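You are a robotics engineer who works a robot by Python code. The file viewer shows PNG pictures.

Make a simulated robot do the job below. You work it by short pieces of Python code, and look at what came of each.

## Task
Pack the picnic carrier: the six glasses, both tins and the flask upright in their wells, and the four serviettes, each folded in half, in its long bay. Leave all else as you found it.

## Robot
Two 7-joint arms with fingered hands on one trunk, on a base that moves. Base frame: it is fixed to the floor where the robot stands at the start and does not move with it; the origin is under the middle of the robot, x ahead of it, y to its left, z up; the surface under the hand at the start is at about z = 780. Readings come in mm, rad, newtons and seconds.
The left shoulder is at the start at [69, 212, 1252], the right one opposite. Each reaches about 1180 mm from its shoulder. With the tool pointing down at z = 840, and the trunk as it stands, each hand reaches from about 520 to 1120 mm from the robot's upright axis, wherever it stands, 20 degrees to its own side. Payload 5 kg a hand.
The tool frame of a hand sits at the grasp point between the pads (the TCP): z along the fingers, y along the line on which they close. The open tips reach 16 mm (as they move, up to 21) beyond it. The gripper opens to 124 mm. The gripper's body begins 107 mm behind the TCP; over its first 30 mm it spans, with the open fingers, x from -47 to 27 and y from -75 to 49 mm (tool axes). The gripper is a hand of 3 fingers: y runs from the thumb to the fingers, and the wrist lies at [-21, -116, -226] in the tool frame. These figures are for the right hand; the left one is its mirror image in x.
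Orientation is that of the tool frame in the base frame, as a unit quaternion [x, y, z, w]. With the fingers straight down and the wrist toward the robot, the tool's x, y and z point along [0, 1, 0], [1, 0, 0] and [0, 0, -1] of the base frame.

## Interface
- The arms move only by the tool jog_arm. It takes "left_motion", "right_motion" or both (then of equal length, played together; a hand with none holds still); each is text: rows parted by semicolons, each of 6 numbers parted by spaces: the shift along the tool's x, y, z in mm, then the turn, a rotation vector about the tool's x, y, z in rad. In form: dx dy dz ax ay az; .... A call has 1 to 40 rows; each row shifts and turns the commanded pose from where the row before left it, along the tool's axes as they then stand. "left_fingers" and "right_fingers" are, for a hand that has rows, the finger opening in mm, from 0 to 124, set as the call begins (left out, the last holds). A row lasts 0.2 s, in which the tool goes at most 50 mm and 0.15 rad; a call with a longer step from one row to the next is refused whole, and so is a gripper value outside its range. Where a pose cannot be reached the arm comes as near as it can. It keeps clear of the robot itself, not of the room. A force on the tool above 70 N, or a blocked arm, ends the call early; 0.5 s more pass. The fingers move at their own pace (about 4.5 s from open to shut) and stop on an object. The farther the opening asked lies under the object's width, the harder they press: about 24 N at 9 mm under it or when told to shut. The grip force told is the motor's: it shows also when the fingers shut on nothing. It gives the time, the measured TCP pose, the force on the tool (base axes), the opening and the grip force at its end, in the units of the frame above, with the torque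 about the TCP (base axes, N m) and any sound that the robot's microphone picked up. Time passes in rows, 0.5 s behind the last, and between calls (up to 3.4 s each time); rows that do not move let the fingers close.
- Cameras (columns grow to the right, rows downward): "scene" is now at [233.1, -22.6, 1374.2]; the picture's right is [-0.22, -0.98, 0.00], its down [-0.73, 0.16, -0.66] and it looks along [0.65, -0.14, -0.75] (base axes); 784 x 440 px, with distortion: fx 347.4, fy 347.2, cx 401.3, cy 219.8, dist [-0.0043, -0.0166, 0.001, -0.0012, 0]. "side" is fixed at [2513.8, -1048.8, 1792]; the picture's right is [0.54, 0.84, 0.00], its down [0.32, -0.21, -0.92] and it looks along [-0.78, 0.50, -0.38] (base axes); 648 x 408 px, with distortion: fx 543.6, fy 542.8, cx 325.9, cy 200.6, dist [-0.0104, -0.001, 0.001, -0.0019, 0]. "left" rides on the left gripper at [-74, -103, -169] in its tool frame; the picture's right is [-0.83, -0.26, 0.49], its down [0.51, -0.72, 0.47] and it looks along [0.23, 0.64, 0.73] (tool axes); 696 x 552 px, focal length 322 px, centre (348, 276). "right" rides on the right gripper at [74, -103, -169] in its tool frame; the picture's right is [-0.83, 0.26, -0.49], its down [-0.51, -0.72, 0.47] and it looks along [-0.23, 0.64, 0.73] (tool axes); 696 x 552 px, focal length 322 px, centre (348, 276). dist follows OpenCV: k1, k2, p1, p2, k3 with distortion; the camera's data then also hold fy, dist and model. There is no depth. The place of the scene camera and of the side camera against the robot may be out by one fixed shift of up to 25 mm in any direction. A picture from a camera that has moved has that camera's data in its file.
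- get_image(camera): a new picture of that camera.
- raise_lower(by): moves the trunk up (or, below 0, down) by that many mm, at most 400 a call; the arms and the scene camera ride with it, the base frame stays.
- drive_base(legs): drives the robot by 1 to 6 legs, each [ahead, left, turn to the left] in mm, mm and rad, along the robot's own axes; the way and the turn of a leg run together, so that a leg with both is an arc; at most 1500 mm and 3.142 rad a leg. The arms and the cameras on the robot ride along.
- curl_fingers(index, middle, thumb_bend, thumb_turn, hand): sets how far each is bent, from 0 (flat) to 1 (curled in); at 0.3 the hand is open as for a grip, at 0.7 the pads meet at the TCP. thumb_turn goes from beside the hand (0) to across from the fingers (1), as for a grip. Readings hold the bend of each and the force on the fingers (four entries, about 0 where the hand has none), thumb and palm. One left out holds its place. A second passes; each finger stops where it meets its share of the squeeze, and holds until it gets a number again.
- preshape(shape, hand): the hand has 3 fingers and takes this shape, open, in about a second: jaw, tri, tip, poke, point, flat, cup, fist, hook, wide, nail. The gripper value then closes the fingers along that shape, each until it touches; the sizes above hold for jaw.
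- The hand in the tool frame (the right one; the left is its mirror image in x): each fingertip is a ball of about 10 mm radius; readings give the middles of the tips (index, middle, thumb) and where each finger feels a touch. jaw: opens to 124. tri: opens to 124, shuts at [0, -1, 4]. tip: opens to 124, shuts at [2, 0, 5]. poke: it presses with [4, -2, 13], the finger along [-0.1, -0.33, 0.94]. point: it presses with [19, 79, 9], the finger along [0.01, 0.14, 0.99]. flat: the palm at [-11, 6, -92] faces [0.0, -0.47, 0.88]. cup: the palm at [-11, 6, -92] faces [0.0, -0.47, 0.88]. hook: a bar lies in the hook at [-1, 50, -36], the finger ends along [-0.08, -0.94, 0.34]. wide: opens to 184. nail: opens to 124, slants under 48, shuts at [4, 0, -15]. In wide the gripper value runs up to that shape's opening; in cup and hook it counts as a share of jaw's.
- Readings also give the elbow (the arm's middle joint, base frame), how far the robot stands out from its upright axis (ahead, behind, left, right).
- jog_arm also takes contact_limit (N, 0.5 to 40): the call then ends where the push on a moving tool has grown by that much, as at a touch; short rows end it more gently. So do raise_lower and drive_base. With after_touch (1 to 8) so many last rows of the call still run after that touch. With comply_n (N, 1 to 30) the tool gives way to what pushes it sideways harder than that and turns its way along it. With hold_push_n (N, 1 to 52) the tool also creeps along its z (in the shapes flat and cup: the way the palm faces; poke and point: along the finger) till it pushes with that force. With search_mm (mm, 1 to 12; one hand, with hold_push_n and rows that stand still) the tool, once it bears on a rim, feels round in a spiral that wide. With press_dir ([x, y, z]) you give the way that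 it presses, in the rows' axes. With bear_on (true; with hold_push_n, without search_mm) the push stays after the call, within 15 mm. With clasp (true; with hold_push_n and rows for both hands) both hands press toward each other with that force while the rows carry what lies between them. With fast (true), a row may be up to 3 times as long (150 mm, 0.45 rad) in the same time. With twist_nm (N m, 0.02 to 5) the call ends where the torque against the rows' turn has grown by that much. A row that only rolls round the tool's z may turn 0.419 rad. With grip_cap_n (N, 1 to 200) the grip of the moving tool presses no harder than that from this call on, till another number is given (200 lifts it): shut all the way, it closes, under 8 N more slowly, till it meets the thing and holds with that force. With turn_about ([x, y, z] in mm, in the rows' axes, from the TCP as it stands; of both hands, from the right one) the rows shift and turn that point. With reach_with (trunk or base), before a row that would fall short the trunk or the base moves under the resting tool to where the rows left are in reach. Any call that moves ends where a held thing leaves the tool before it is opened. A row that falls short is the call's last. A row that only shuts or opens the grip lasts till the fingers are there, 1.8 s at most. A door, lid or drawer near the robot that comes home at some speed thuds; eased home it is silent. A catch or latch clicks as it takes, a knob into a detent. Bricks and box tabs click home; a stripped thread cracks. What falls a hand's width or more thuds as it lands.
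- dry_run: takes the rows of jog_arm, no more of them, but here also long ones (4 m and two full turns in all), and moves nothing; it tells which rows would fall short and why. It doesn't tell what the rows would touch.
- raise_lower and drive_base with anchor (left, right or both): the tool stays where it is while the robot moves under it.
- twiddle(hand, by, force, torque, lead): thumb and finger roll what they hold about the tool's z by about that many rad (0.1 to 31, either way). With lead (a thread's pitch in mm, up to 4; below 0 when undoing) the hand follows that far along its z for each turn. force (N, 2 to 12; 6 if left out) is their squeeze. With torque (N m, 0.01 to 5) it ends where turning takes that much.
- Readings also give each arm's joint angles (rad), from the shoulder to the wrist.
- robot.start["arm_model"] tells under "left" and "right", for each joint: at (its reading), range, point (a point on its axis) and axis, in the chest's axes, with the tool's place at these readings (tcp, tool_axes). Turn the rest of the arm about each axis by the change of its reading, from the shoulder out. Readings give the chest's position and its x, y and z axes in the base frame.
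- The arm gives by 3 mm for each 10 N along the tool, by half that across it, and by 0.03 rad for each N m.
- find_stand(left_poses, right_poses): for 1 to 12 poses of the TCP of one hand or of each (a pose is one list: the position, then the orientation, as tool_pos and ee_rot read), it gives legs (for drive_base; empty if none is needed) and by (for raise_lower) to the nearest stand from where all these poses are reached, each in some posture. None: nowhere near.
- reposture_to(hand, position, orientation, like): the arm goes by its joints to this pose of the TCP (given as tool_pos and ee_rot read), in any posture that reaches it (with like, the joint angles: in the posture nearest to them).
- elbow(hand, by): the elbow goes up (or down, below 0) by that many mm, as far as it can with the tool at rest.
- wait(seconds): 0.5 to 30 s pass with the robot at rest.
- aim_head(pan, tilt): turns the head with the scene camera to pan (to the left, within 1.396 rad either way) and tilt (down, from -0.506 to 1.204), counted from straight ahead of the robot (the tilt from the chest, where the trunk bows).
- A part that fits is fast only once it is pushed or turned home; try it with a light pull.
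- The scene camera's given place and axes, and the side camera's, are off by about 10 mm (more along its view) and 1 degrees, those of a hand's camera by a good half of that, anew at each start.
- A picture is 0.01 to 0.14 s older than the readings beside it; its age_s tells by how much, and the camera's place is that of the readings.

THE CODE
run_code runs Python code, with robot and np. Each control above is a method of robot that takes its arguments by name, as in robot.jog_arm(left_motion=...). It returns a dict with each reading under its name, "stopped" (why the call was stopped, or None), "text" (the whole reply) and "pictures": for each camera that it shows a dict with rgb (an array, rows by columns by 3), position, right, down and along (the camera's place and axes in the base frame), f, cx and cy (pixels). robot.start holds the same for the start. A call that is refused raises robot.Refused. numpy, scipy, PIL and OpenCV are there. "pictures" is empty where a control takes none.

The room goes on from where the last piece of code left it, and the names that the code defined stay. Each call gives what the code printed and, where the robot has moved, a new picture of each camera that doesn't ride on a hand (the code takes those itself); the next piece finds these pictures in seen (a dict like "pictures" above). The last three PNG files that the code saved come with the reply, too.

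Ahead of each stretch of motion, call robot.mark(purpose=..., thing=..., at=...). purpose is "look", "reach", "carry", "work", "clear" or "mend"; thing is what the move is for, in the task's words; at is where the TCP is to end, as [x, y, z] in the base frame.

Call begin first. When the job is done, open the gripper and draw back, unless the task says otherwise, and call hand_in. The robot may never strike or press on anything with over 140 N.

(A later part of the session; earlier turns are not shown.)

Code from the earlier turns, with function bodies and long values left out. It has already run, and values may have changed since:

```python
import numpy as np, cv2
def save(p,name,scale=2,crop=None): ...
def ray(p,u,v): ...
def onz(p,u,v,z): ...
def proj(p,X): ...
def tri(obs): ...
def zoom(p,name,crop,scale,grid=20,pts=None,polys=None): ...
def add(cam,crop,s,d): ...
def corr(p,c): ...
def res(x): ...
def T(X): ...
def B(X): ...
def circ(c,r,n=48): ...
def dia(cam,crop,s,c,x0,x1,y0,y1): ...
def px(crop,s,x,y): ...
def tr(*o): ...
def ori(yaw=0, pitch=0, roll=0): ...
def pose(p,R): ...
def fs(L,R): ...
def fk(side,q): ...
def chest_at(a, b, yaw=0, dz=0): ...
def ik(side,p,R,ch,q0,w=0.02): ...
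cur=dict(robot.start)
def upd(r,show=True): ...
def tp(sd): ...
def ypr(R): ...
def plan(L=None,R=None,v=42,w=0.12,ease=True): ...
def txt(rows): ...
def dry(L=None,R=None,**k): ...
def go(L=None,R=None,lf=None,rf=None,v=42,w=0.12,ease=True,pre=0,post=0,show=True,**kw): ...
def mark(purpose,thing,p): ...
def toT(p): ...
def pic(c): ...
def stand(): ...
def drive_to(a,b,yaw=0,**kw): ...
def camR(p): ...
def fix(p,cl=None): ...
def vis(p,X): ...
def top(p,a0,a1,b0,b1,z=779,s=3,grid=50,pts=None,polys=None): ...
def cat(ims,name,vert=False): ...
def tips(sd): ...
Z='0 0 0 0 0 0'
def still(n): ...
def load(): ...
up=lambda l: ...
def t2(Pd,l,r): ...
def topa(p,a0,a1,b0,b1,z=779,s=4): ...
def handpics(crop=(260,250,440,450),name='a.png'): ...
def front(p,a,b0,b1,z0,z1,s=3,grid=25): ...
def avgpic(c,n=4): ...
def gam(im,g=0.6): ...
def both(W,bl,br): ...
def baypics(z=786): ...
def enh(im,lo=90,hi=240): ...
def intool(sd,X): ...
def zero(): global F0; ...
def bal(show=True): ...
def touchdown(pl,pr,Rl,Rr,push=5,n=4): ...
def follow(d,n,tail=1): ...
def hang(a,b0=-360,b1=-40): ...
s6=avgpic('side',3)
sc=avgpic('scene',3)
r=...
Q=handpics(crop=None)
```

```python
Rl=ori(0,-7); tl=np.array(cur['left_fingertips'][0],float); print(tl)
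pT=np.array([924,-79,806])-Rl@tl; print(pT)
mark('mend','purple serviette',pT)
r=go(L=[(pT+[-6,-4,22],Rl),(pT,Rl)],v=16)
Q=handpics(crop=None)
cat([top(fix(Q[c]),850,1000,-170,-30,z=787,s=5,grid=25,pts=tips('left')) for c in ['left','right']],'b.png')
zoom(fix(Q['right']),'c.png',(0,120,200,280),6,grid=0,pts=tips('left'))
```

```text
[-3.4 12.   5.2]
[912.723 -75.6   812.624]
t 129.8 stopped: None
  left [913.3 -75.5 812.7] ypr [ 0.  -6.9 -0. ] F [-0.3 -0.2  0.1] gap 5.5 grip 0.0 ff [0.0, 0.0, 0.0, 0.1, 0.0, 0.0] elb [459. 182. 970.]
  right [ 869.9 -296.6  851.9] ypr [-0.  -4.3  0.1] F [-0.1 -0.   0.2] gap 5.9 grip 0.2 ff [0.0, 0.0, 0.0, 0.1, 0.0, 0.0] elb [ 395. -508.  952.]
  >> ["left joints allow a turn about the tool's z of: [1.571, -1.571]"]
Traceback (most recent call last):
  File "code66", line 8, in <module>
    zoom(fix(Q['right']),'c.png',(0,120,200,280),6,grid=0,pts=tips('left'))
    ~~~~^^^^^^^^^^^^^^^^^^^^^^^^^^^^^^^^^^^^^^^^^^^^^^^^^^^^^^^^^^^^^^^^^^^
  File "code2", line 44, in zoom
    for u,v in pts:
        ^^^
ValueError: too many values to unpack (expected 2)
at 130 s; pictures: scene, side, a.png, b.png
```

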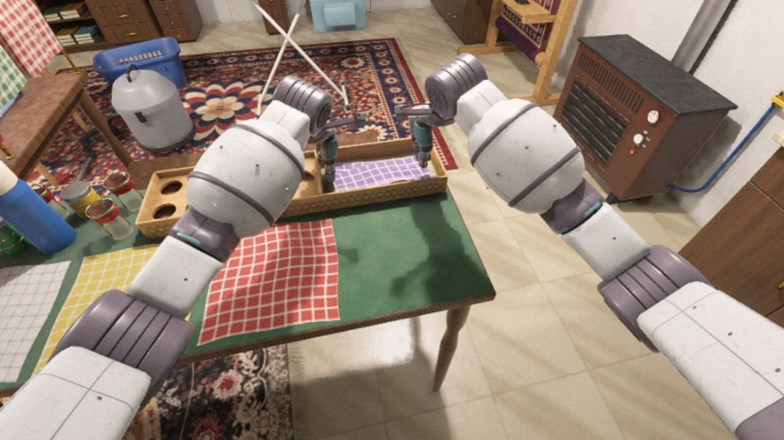

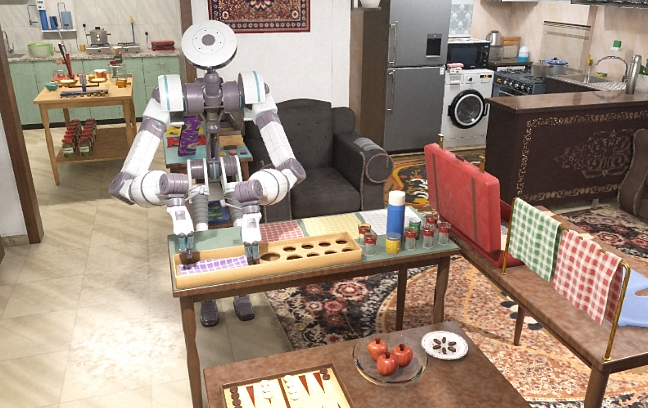

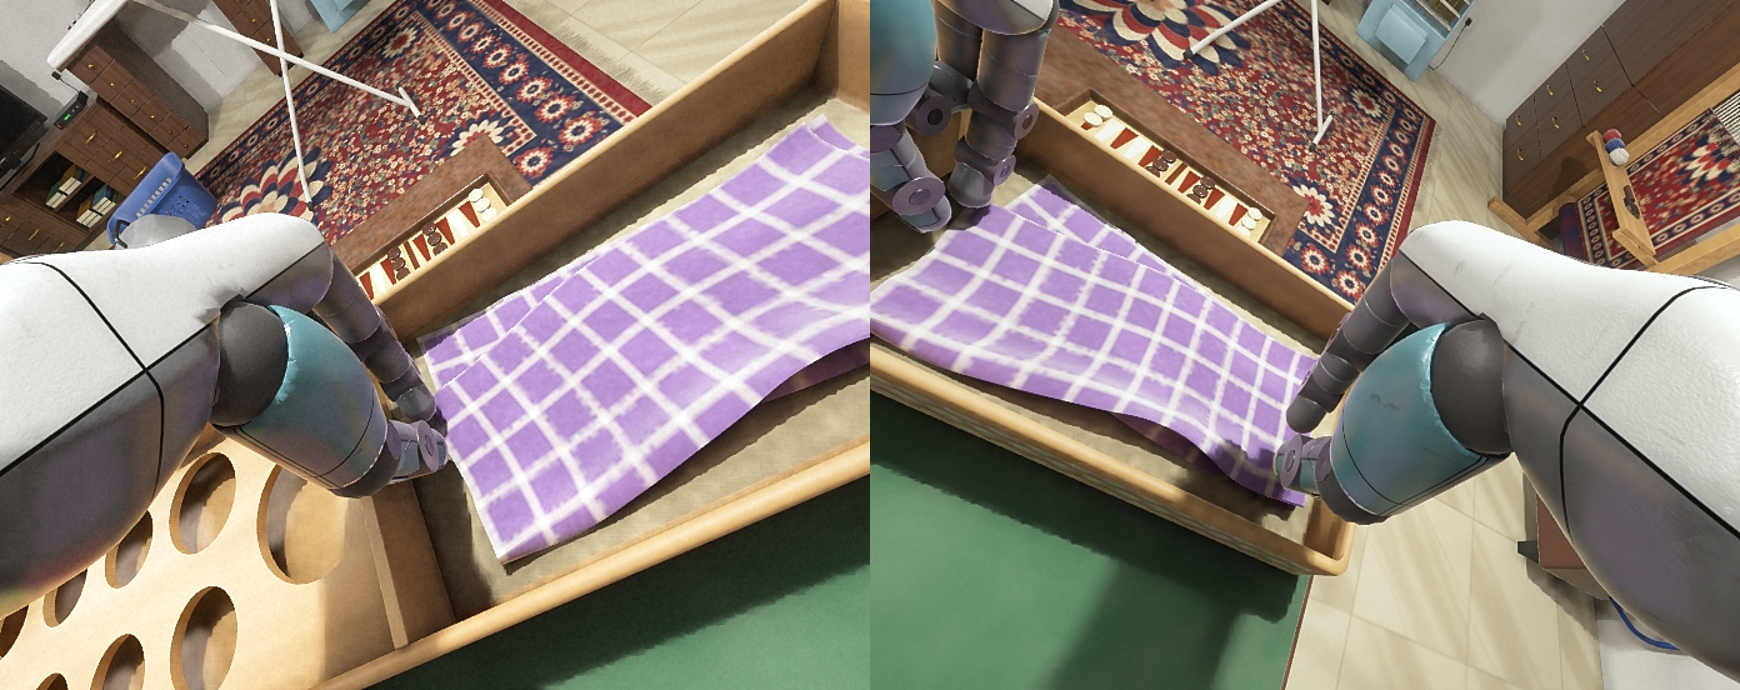

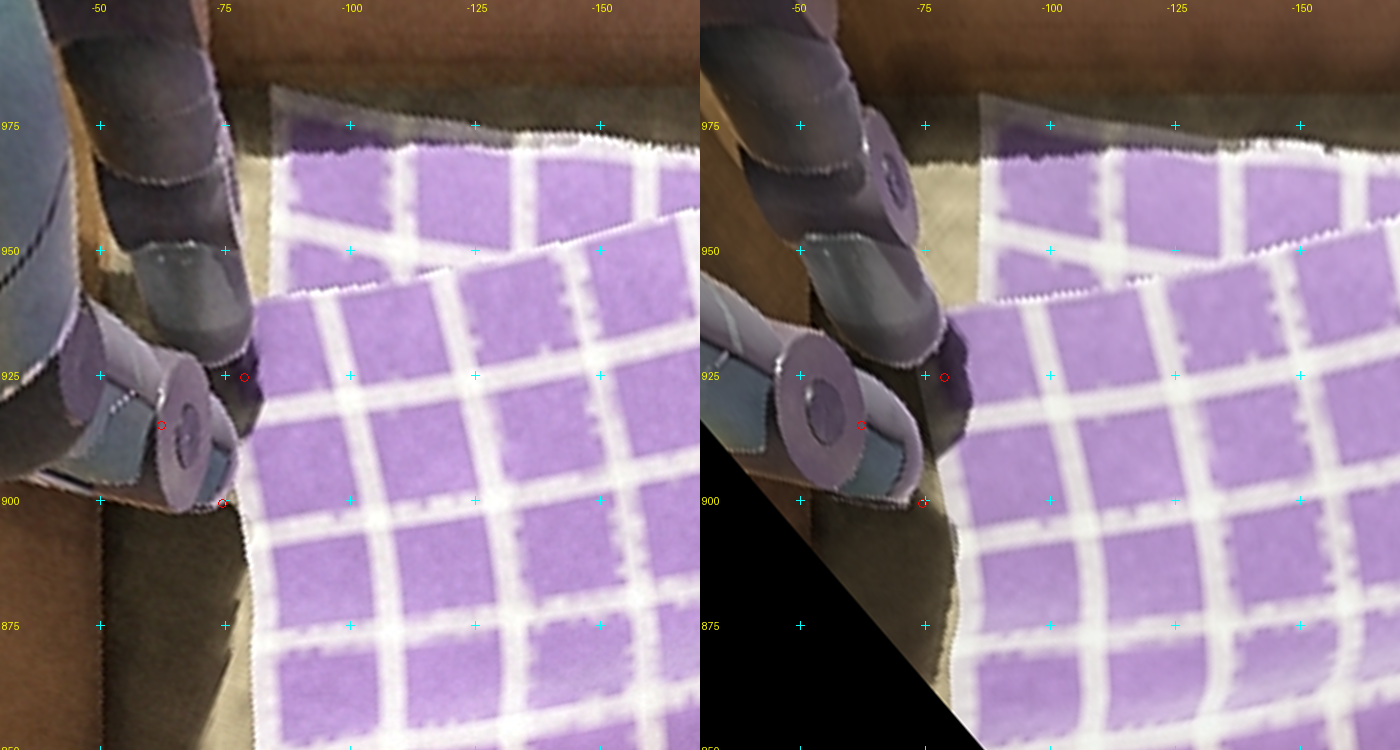

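```python
p,R_=tp('left')
r=go(L=[(p+[1,-0.5,-8],Rl)],v=8,show=False); zero()
r=upd(robot.jog_arm(left_motion=still(3),hold_push_n=2.5)); bal()
if not r['stopped']:
    p,R_=tp('left'); mark('mend','purple serviette',p+[35,0,0])
    r=go(L=[(p+[35,-0.5,0],R_)],v=7,hold_push_n=2.5); bal()
Q=handpics(crop=None)
cat([top(fix(Q[c]),790,1010,-370,-30,z=787,s=2.5,pts=tips('left')) for c in ['left','right']],'b.png')
```

```text
t 131.5 stopped: None
  left [914.1 -75.5 802.9] ypr [-0.  -6.7  0.1] F [ 0.4 -0.5  2.1] gap 5.5 grip 0.1 ff [1.6, 0.7, 0.0, 0.0, 0.0, 0.0] elb [457. 181. 967.]
  right [ 869.7 -296.7  852.2] ypr [-0.  -4.3  0.1] F [-0.3 -0.1  0.3] gap 5.9 grip 0.2 ff [0.1, 0.1, 0.0, 0.0, 0.1, 0.0] elb [ 395. -508.  952.]
  >> ['left_mean force: [0.1, -0.4, 0.79]', 'left_touch: [[-7.2, 14.9, 16.9], [21.8, 39.4, -33.2], -]', 'right_mean force: [-0.04, -0.02, 0.31]', "left joints allow a turn about the tool's z of: [1.571, -1.396]"]
left push 2.2 acts at y 13.4 Fy -0.0 [[-3.4, 12.0, 5.2], [1.0, -13.5, 4.4]]
right push -0.0 acts at y 85.6 Fy -0.3 [[2.7, 12.1, 5.3], [-0.2, -14.1, 3.0]]
t 133.4 stopped: None
  left [945.7 -76.9 803.3] ypr [ 0.1 -6.3  0.1] F [-9.3  0.9  4.7] gap 4.7 grip 0.1 ff [4.1, 8.1, 0.0, 0.0, 0.0, 0.1] elb [473. 160. 986.]
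  right [ 868.8 -296.5  852.8] ypr [-0.  -4.3  0.1] F [-0.2 -0.1 -0.1] gap 5.9 grip 0.1 ff [0.0, 0.0, 0.0, 0.1, 0.0, 0.1] elb [ 395. -508.  952.]
  >> ['left_touch: [[-5.2, 16.8, 16.9], [17.6, 49.3, -30.7], -]', "left joints allow a turn about the tool's z of: [1.222, -1.222]"]
left push 3.7 acts at y 143.4 Fy -9.9 [[-3.2, 13.3, 5.9], [1.0, -13.5, 4.4]]
right push -0.4 acts at y 114.0 Fy -0.1 [[2.7, 12.1, 5.3], [-0.2, -14.1, 3.0]]
at 133 s; pictures: scene, side, a.png, b.png
```

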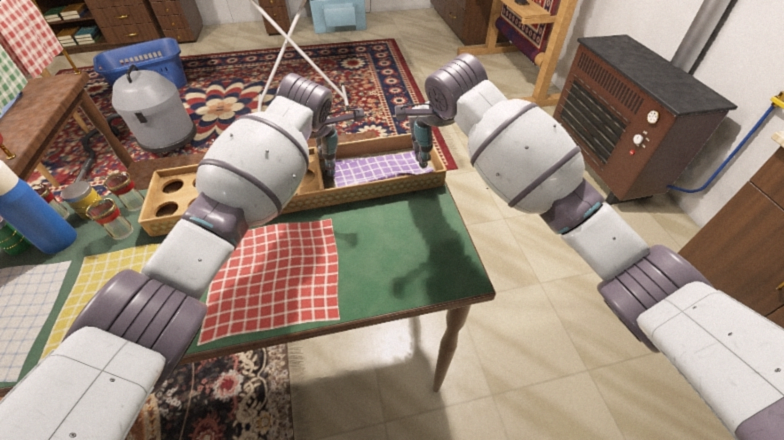

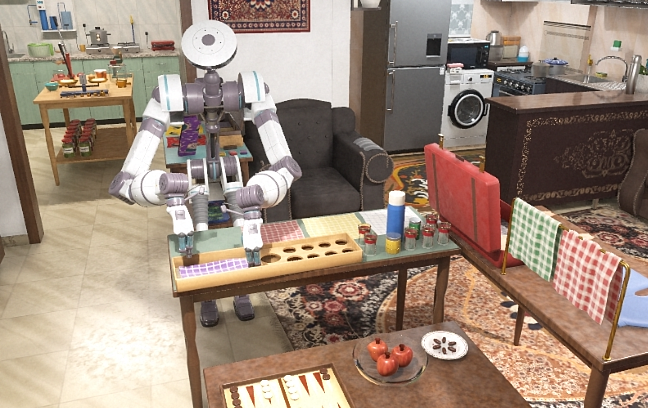

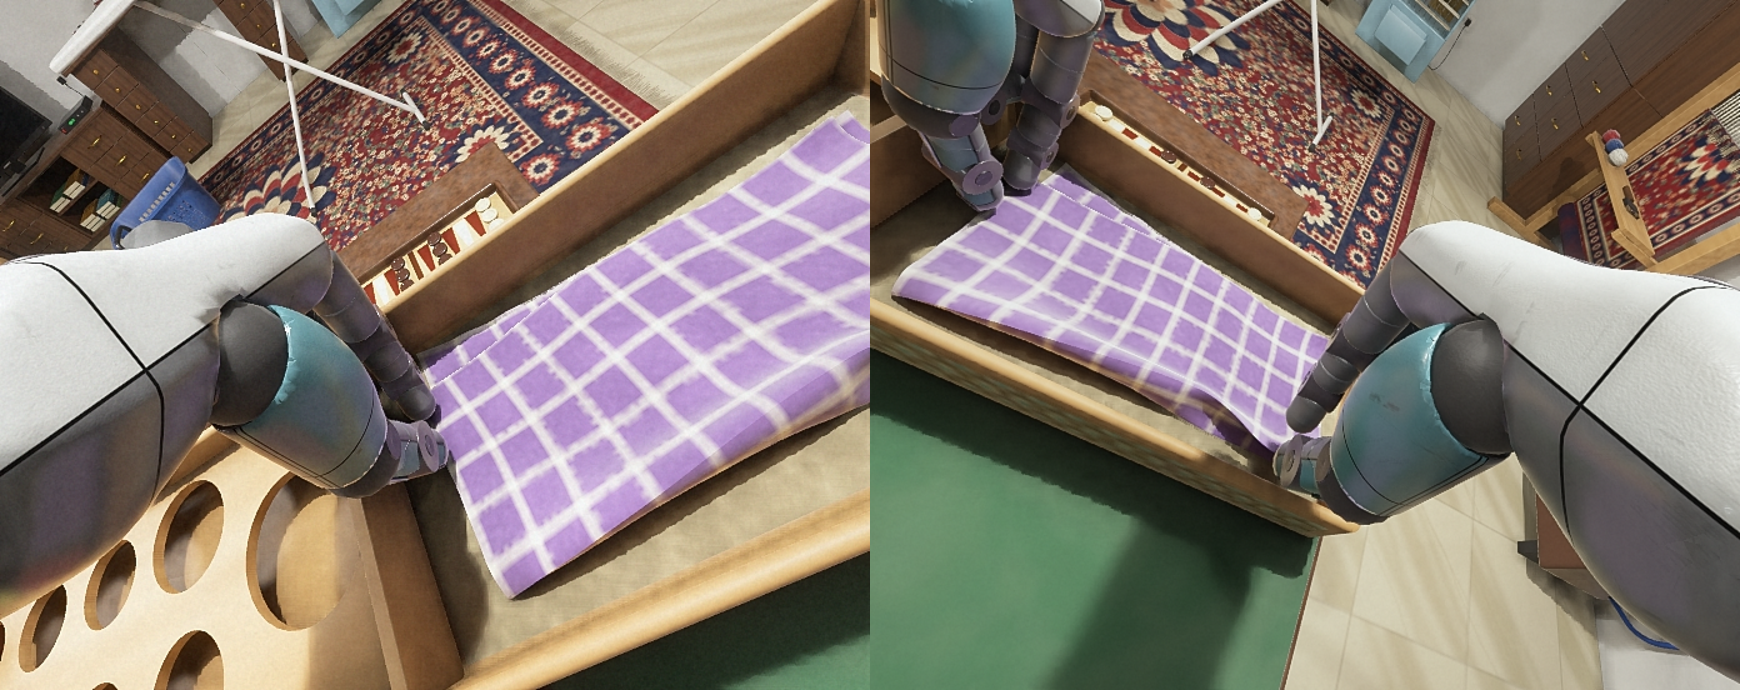

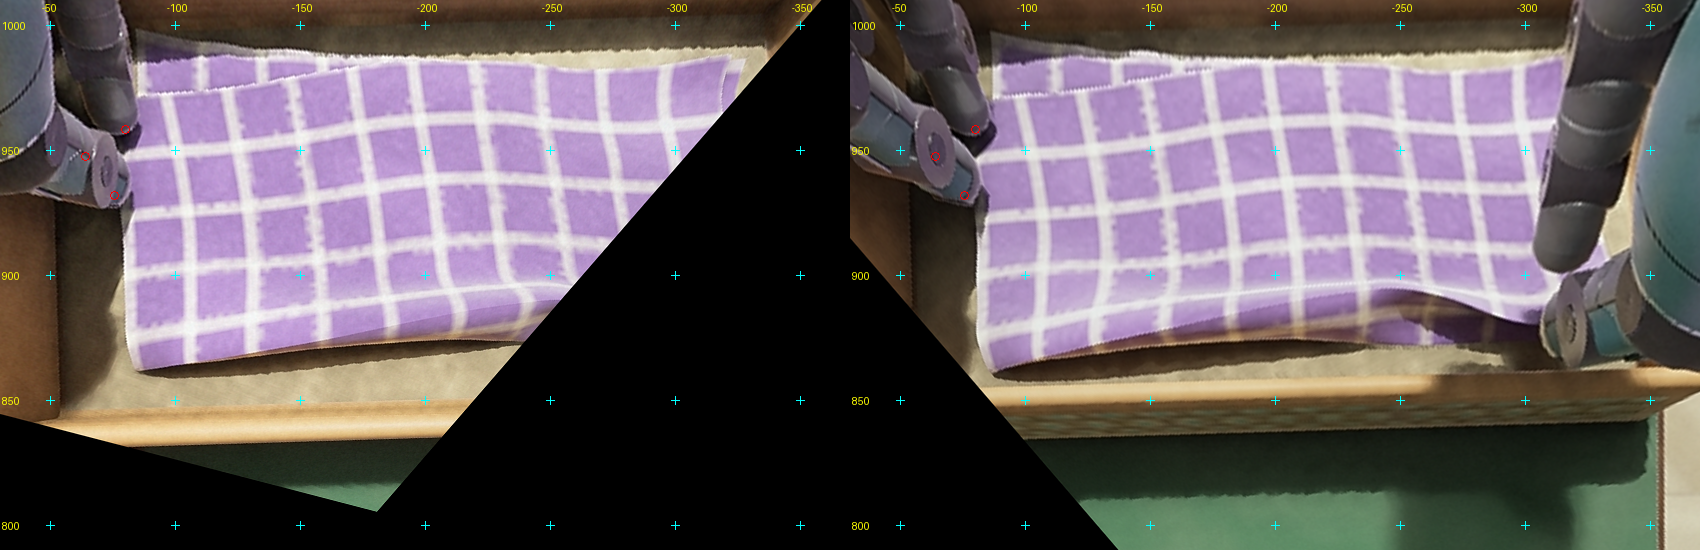

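```python
p,R_=tp('left')
mark('mend','picnic carrier',[853,-76,828])
r=go(L=[(p+[-3,0,8],R_),([925,-77,826],ori(0,-5)),([876,-77,828],ori(0,-4))],v=[8,18,22],show=True); zero()
r=go(L=[([856,-77,828],ori(0,-4))],v=5,contact_limit=3,ease=False)
Q=handpics(crop=None)
cat([top(fix(Q[c]),790,1010,-370,-30,z=787,s=2.5,pts=tips('left')) for c in ['left','right']],'b.png')
```

```text
t 135.2 stopped: None
  left [879.2 -76.8 825.9] ypr [-0.2 -4.5 -0.2] F [-0.2 -0.1  0.2] gap 3.9 grip 0.1 ff [0.1, 0.0, 0.1, 0.0, 0.0, 0.1] elb [438. 203. 948.]
  right [ 870.  -296.7  851.7] ypr [-0.  -4.4  0.1] F [ 0.1 -0.3  0. ] gap 5.9 grip 0.1 ff [0.0, 0.0, 0.0, 0.0, 0.0, 0.1] elb [ 395. -508.  952.]
  >> ["left joints allow a turn about the tool's z of: [1.92, -1.396]"]
t 136.6 stopped: stopped in row 4 (left hand): the force on the tool changed by as much as was asked; the commanded pose now lies on the row's line, as far along as the tool got
  left [868.1 -75.8 827.4] ypr [-0.2 -4.5 -0.3] F [ 1.9 -0.6  0.4] gap 4.7 grip 0.0 ff [0.0, 0.0, 0.0, 0.0, 2.0, 0.0] elb [432. 207. 943.]
  right [ 869.9 -296.8  851.6] ypr [-0.  -4.4  0.1] F [-0.1 -0.1  0.3] gap 5.9 grip 0.0 ff [0.0, 0.0, 0.1, 0.1, 0.1, 0.0] elb [ 394. -508.  952.]
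  >> ['left_touch: [-, -, [-2.3, -25.6, -1.4]]', "left joints allow a turn about the tool's z of: [2.094, -1.222]", "stopped in row 4 (left hand): the force on the tool changed by as much as was asked; the commanded pose now lies on the row's line, as far along as the tool got"]
at 137 s; pictures: scene, side, a.png, b.png
```

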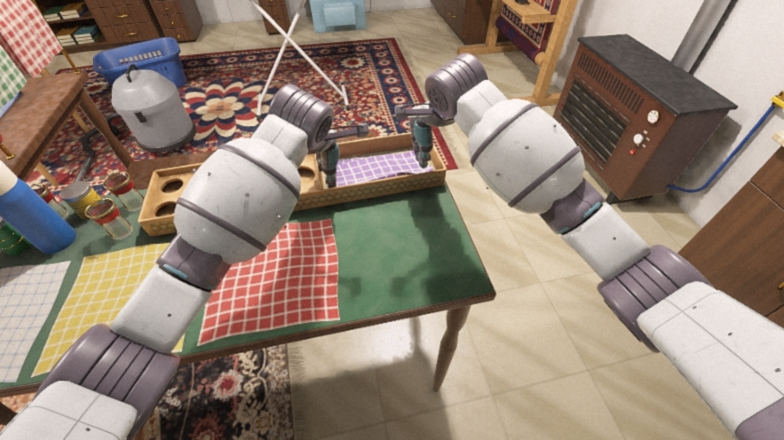

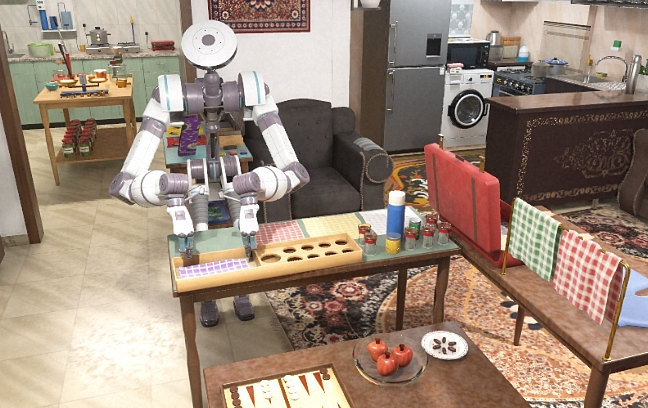

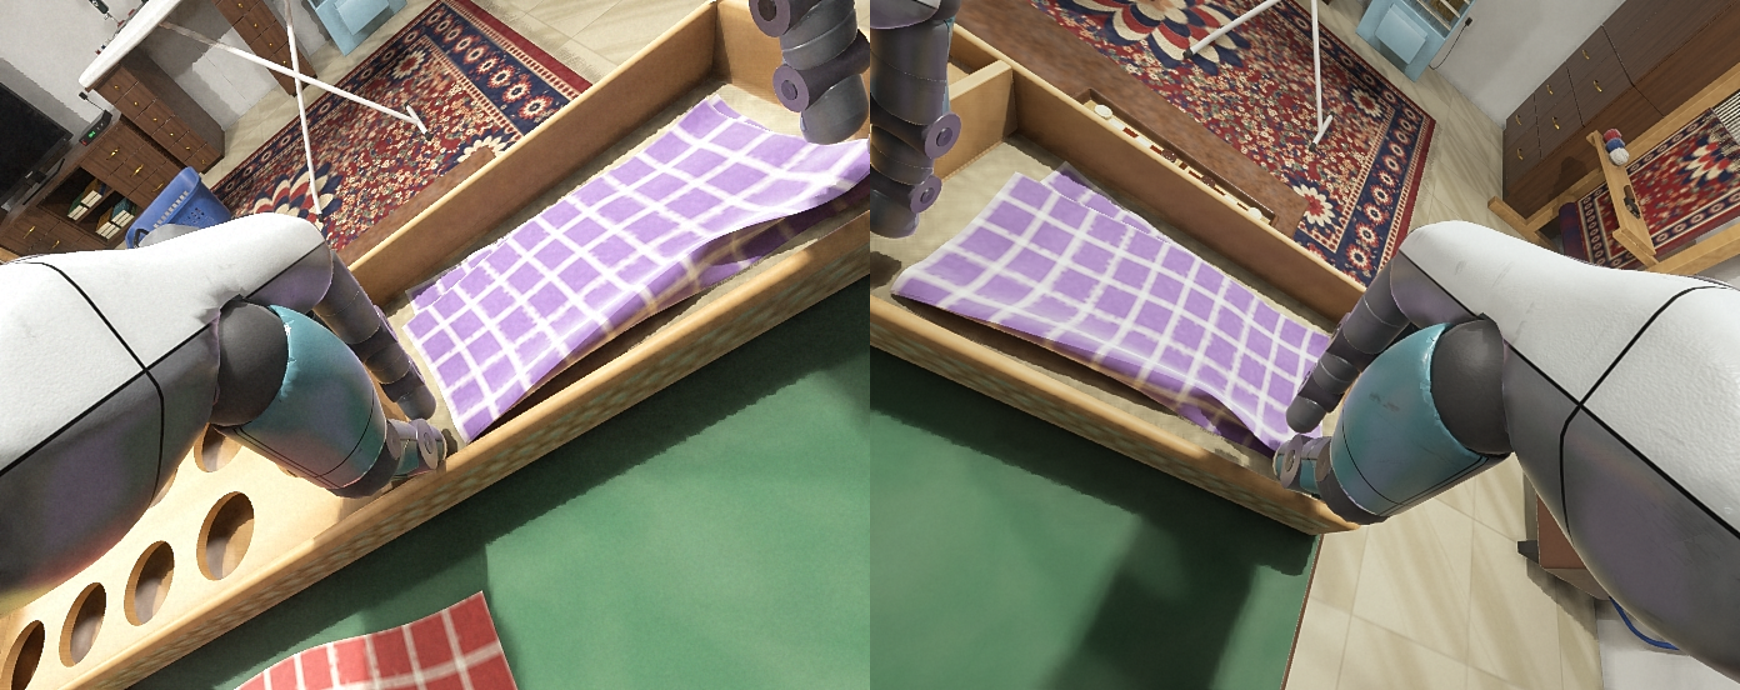

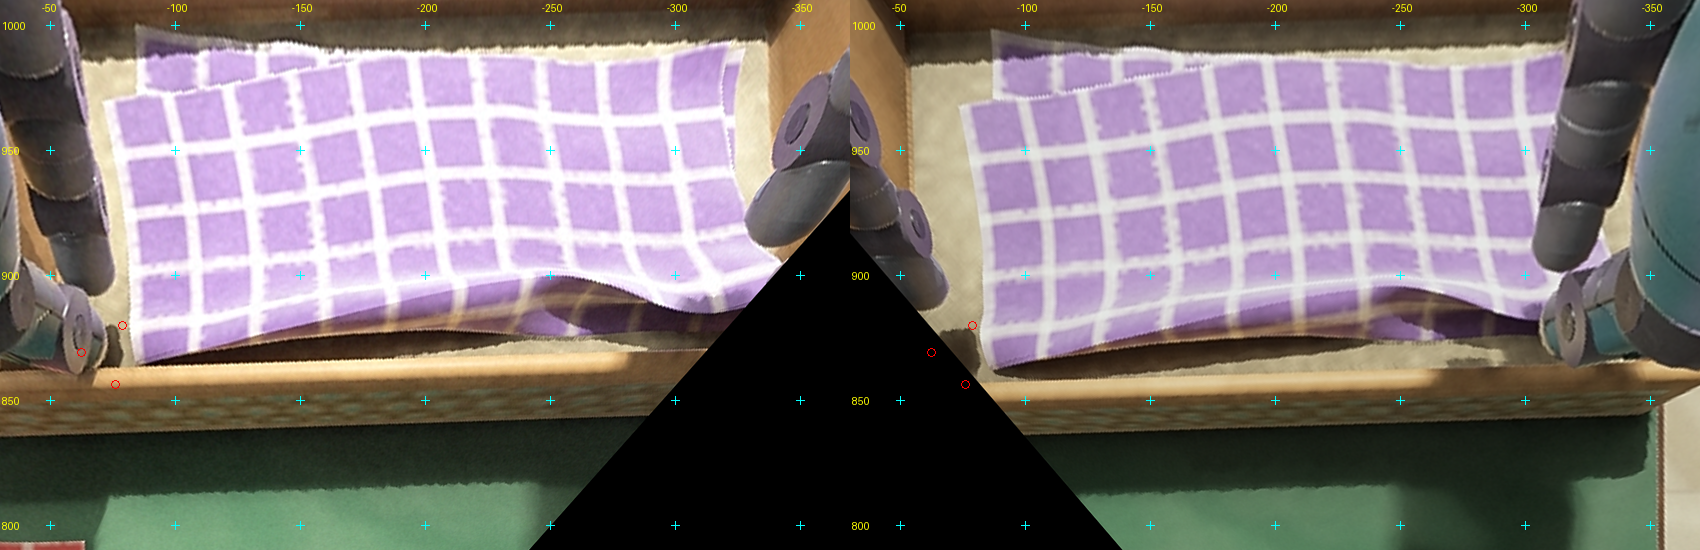

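```python
p,R_=tp('left')
r=go(L=[(p+[-18,0,0],R_)],v=5,ease=False)
if not r['stopped']:
    p,R_=tp('left')
    mark('reach','red serviette',[662,163,828])
    r=go(L=[(p+[5,0,6],R_),([850,-70,864],ori(0,-2)),([770,40,868],ori(0,0)),([662,163,828],ori(0,0))],
         R=[([870,-297,856],ori(0,-4)),([858,-286,868],ori(0,-2)),([770,-168,868],ori(0,0)),([657,-39,828],ori(0,0))],v=[12,25,42,42],lf=48,rf=48,grip_cap_n=200,post=1)
Q=handpics(crop=None)
cat([top(fix(Q[c]),520,860,-100,220,z=780,s=2.7,pts=tips(c)[[0,2]]) for c in ['left','right']],'b.png')
```

```text
t 137.9 stopped: None
  left [851.7 -75.8 828.6] ypr [-0.2 -4.4 -0.3] F [7.5 0.5 1.9] gap 3.5 grip 0.0 ff [0.1, 0.0, 0.1, 0.1, 7.7, 0.0] elb [424. 214. 935.]
  right [ 870.2 -296.6  851.4] ypr [-0.  -4.4  0.1] F [0.3 0.1 0.1] gap 5.9 grip 0.0 ff [0.0, 0.0, 0.1, 0.1, 0.0, 0.1] elb [ 395. -508.  952.]
  >> ['left_touch: [-, -, [-0.1, -25.2, 0.4]]', "left joints allow a turn about the tool's z of: [2.443, -1.047]"]
t 140.7 stopped: None
  left [659.4 161.8 826.5] ypr [0.1 0.3 0.2] F [ 0.  -0.1  0. ] gap 48.8 grip 0.1 ff [0.1, 0.0, 0.1, 0.0, 0.0, 0.0] elb [209. 450. 936.]
  right [656.7 -39.2 828.4] ypr [-0.1  0.2  0. ] F [ 0.  -0.1  0.5] gap 46.0 grip 0.1 ff [0.0, 0.0, 0.0, 0.0, 0.0, 0.1] elb [ 338. -404.  861.]
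  >> ["left joints allow a turn about the tool's z of: [4.014, -0.873]", "right joints allow a turn about the tool's z of: [0.524, -4.363]"]
at 141 s; pictures: scene, side, a.png, b.png
```

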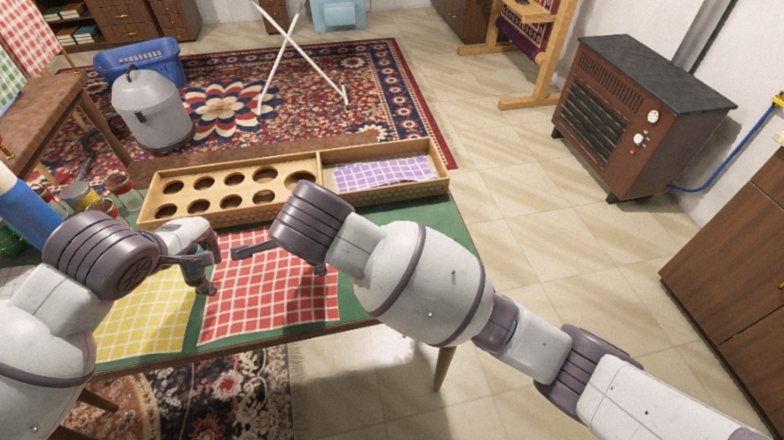

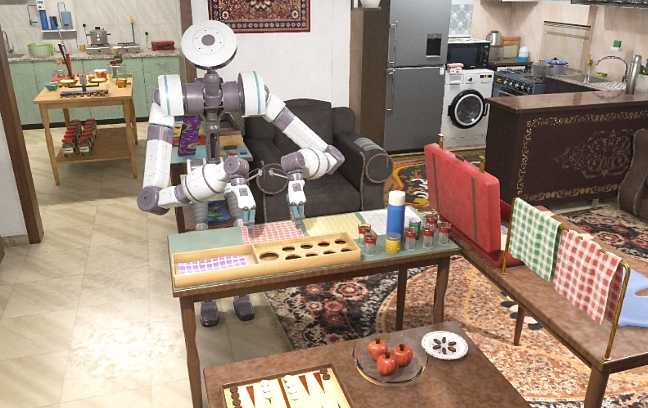

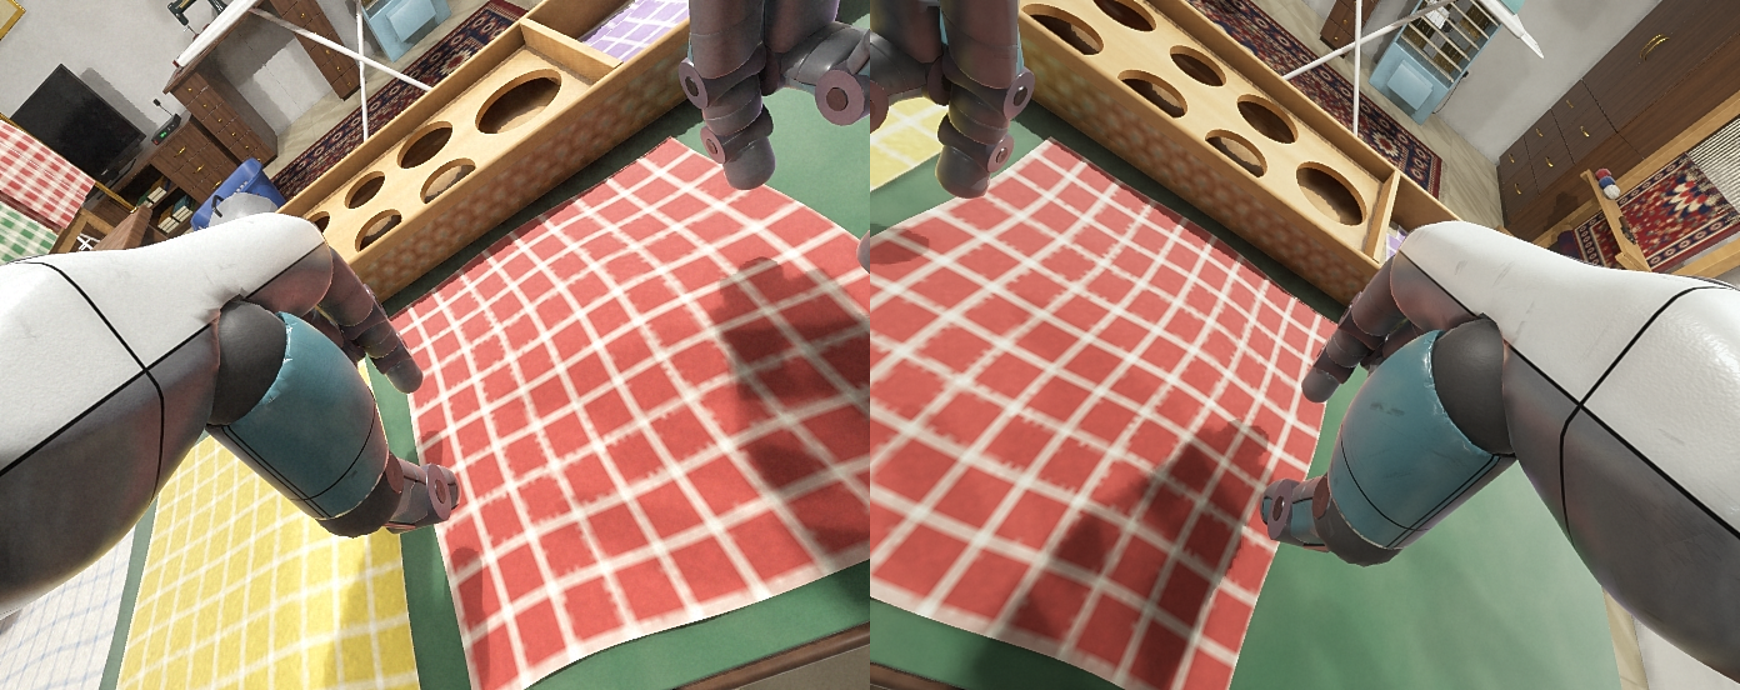

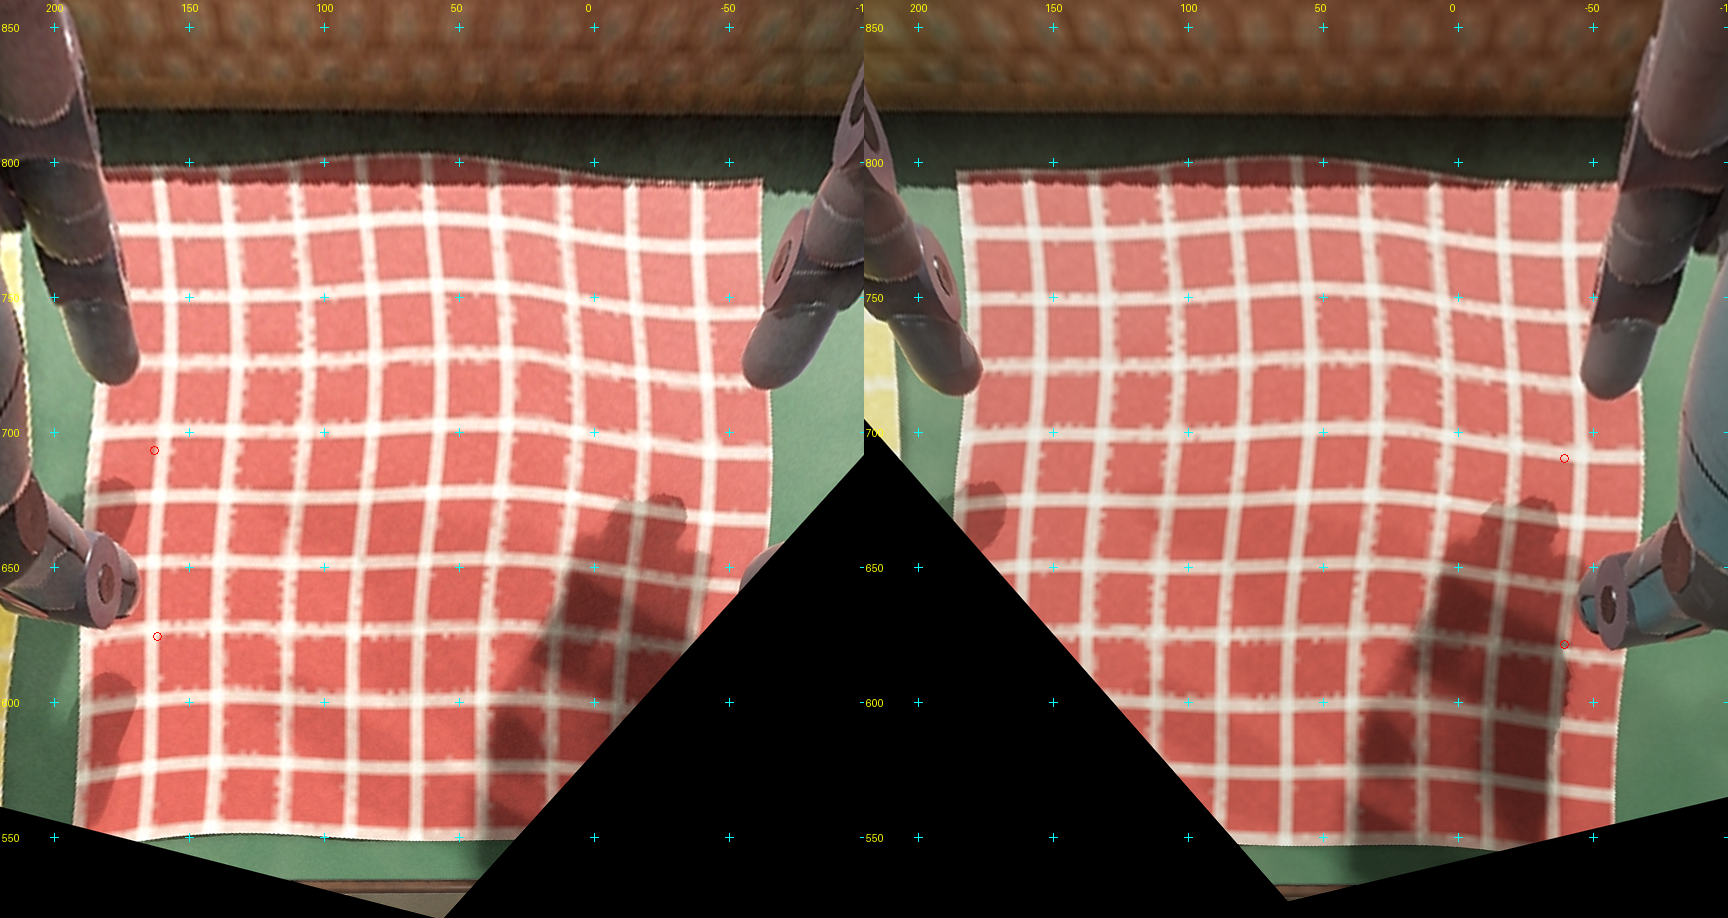

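```python
mark('reach','red serviette',[664,162,794])
o=touchdown([664,162,798],[657.3,-42.5,798],ori(0,0),ori(0,0))
Q=handpics(crop=None)
cat([top(fix(Q[c]),590,760,-100,220,z=780,s=2.7,pts=tips(c)[[0,2]]) for c in ['left','right']],'b.png')
```

```text
t 143.0 stopped: None
  left [664.  162.4 795.1] ypr [0.1 0.1 0.2] F [ 0.3 -0.   6.3] gap 49.1 grip 0.0 ff [1.9, 0.1, 0.0, 0.0, 0.3, 0.0] elb [204. 446. 930.]
  right [656.7 -42.3 793.8] ypr [-0.1  0.2  0.1] F [ 0.2 -0.   6.1] gap 46.4 grip 0.0 ff [2.0, 0.0, 0.1, 0.0, 0.1, 0.0] elb [ 323. -412.  852.]
  >> ['left_mean force: [0.13, -0.14, 2.67]', 'left_touch: [[-3.7, 37.1, 16.8], -, [-5.5, -39.8, 16.1]]', 'right_mean force: [0.01, 0.04, 1.92]', 'right_touch: [[3.7, 37.6, 17.2], -, -]', "left joints allow a turn about the tool's z of: [3.84, -1.047]", "right joints allow a turn about the tool's z of: [0.873, -4.189]"]
left push 6.4 acts at y -32.4 Fy 0.4 [[0.8, 33.8, 4.8], [0.0, -35.0, 2.4]]
right push 6.0 acts at y -17.7 Fy 0.5 [[0.0, 33.6, 5.1], [-0.2, -35.5, 3.0]]
at 143 s; pictures: scene, side, a.png, b.png
```

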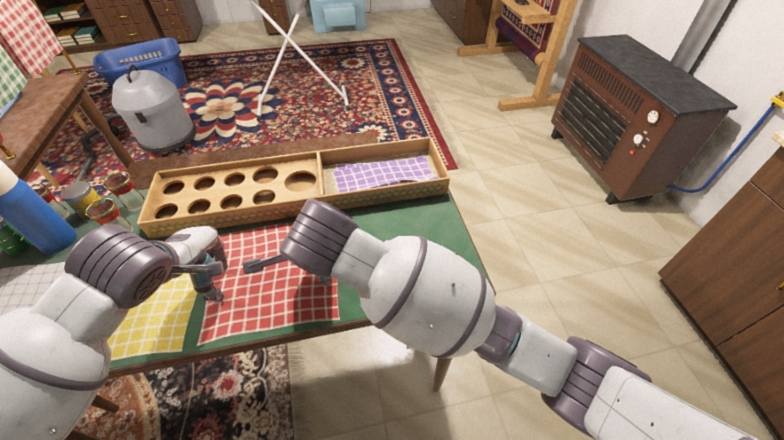

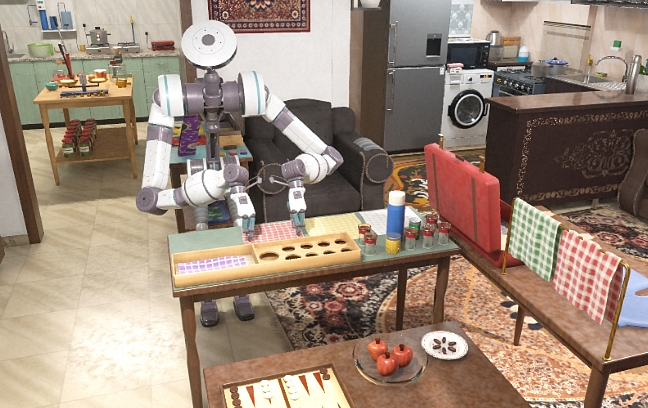

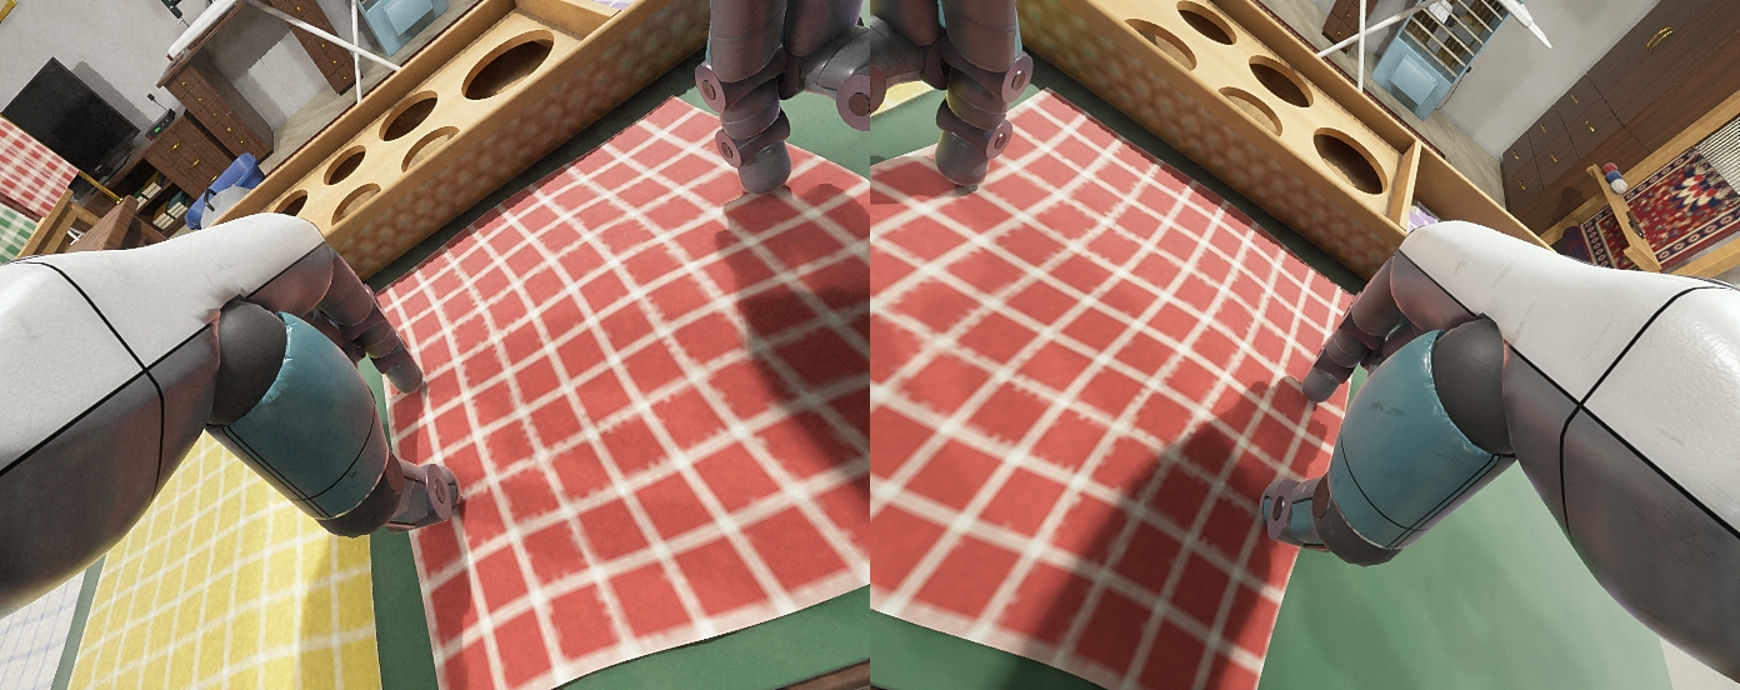

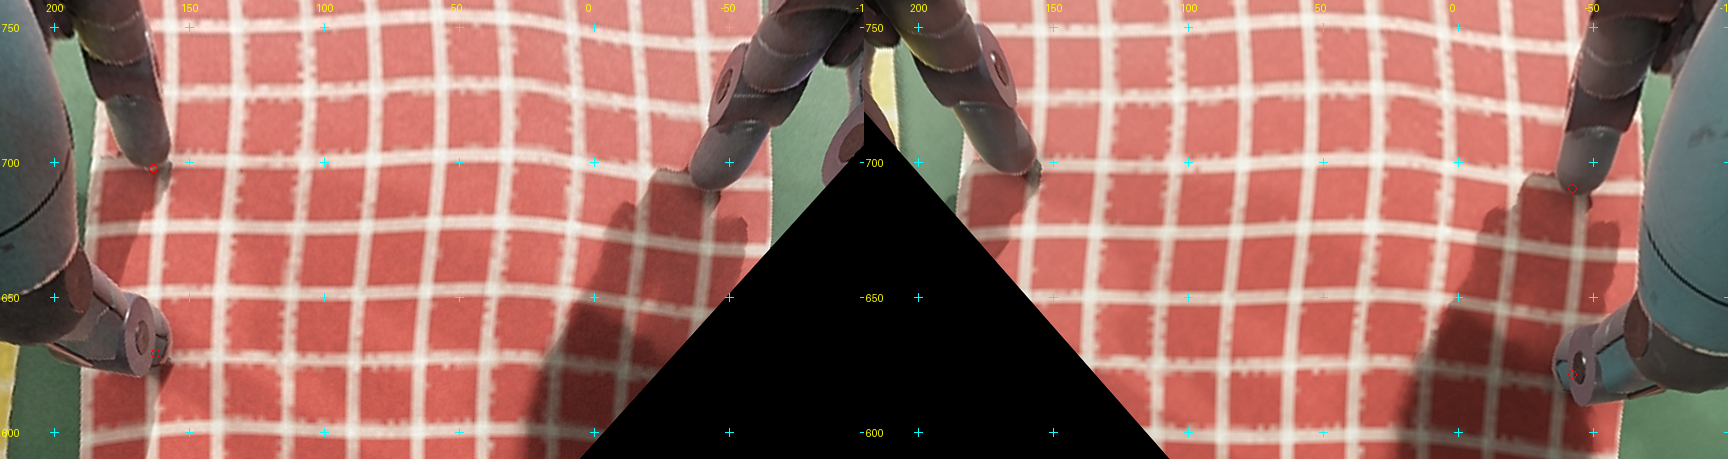

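```python
def gather(dl=18,dr=18,rl=0.005,rr=0.003,gap=12,push=4.5,n=7):
    def rows(d,rx): return '; '.join(['0 %.2f 0 %.4f 0 0'%(-d/n,rx/2 if i<2 else 0) for i in range(n)]+[Z])
    r=upd(robot.jog_arm(left_motion=rows(dl,rl),right_motion=rows(dr,rr),left_fingers=gap,right_fingers=gap,hold_push_n=push)); bal(); return r
mark('work','red serviette',[646,162,794])
gather()
Q=handpics(crop=None)
cat([top(fix(Q[c]),520,820,-100,220,z=780,s=2.7,pts=tips(c)[[0,2]]) for c in ['left','right']],'b.png')
```

```text
t 145.1 stopped: stopped in row 8 (left hand): the held thing left the tool; the commanded pose is now the measured one
  left [647.2 163.  794.2] ypr [ 0.1 -0.4 -0.1] F [ 0.9 -0.3  1.5] gap 8.2 grip 13.4 ff [0.1, 0.0, 0.1, 0.0, 0.0, 0.0] elb [191. 452. 932.]
  right [640.6 -42.1 794.1] ypr [ 0.4 -0.2  0.3] F [-2.8  0.3  5.1] gap 12.5 grip 0.0 ff [2.7, 0.0, 0.0, 0.0, 0.0, 0.0] elb [ 314. -414.  848.]
  >> ['right_touch: [[6.0, 18.1, 17.1], -, -]', "left joints allow a turn about the tool's z of: [4.014, -1.047]", "right joints allow a turn about the tool's z of: [0.873, -4.363]", 'stopped in row 8 (left hand): the held thing left the tool; the commanded pose is now the measured one']
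left push 1.6 acts at y -16.1 Fy 1.0 [[-3.8, 7.9, 3.1], [-1.2, -9.2, 2.4]]
right push 5.0 acts at y 11.0 Fy -2.5 [[2.2, 16.4, 5.4], [0.2, -18.1, 3.5]]
at 146 s; pictures: scene, side, a.png, b.png
```

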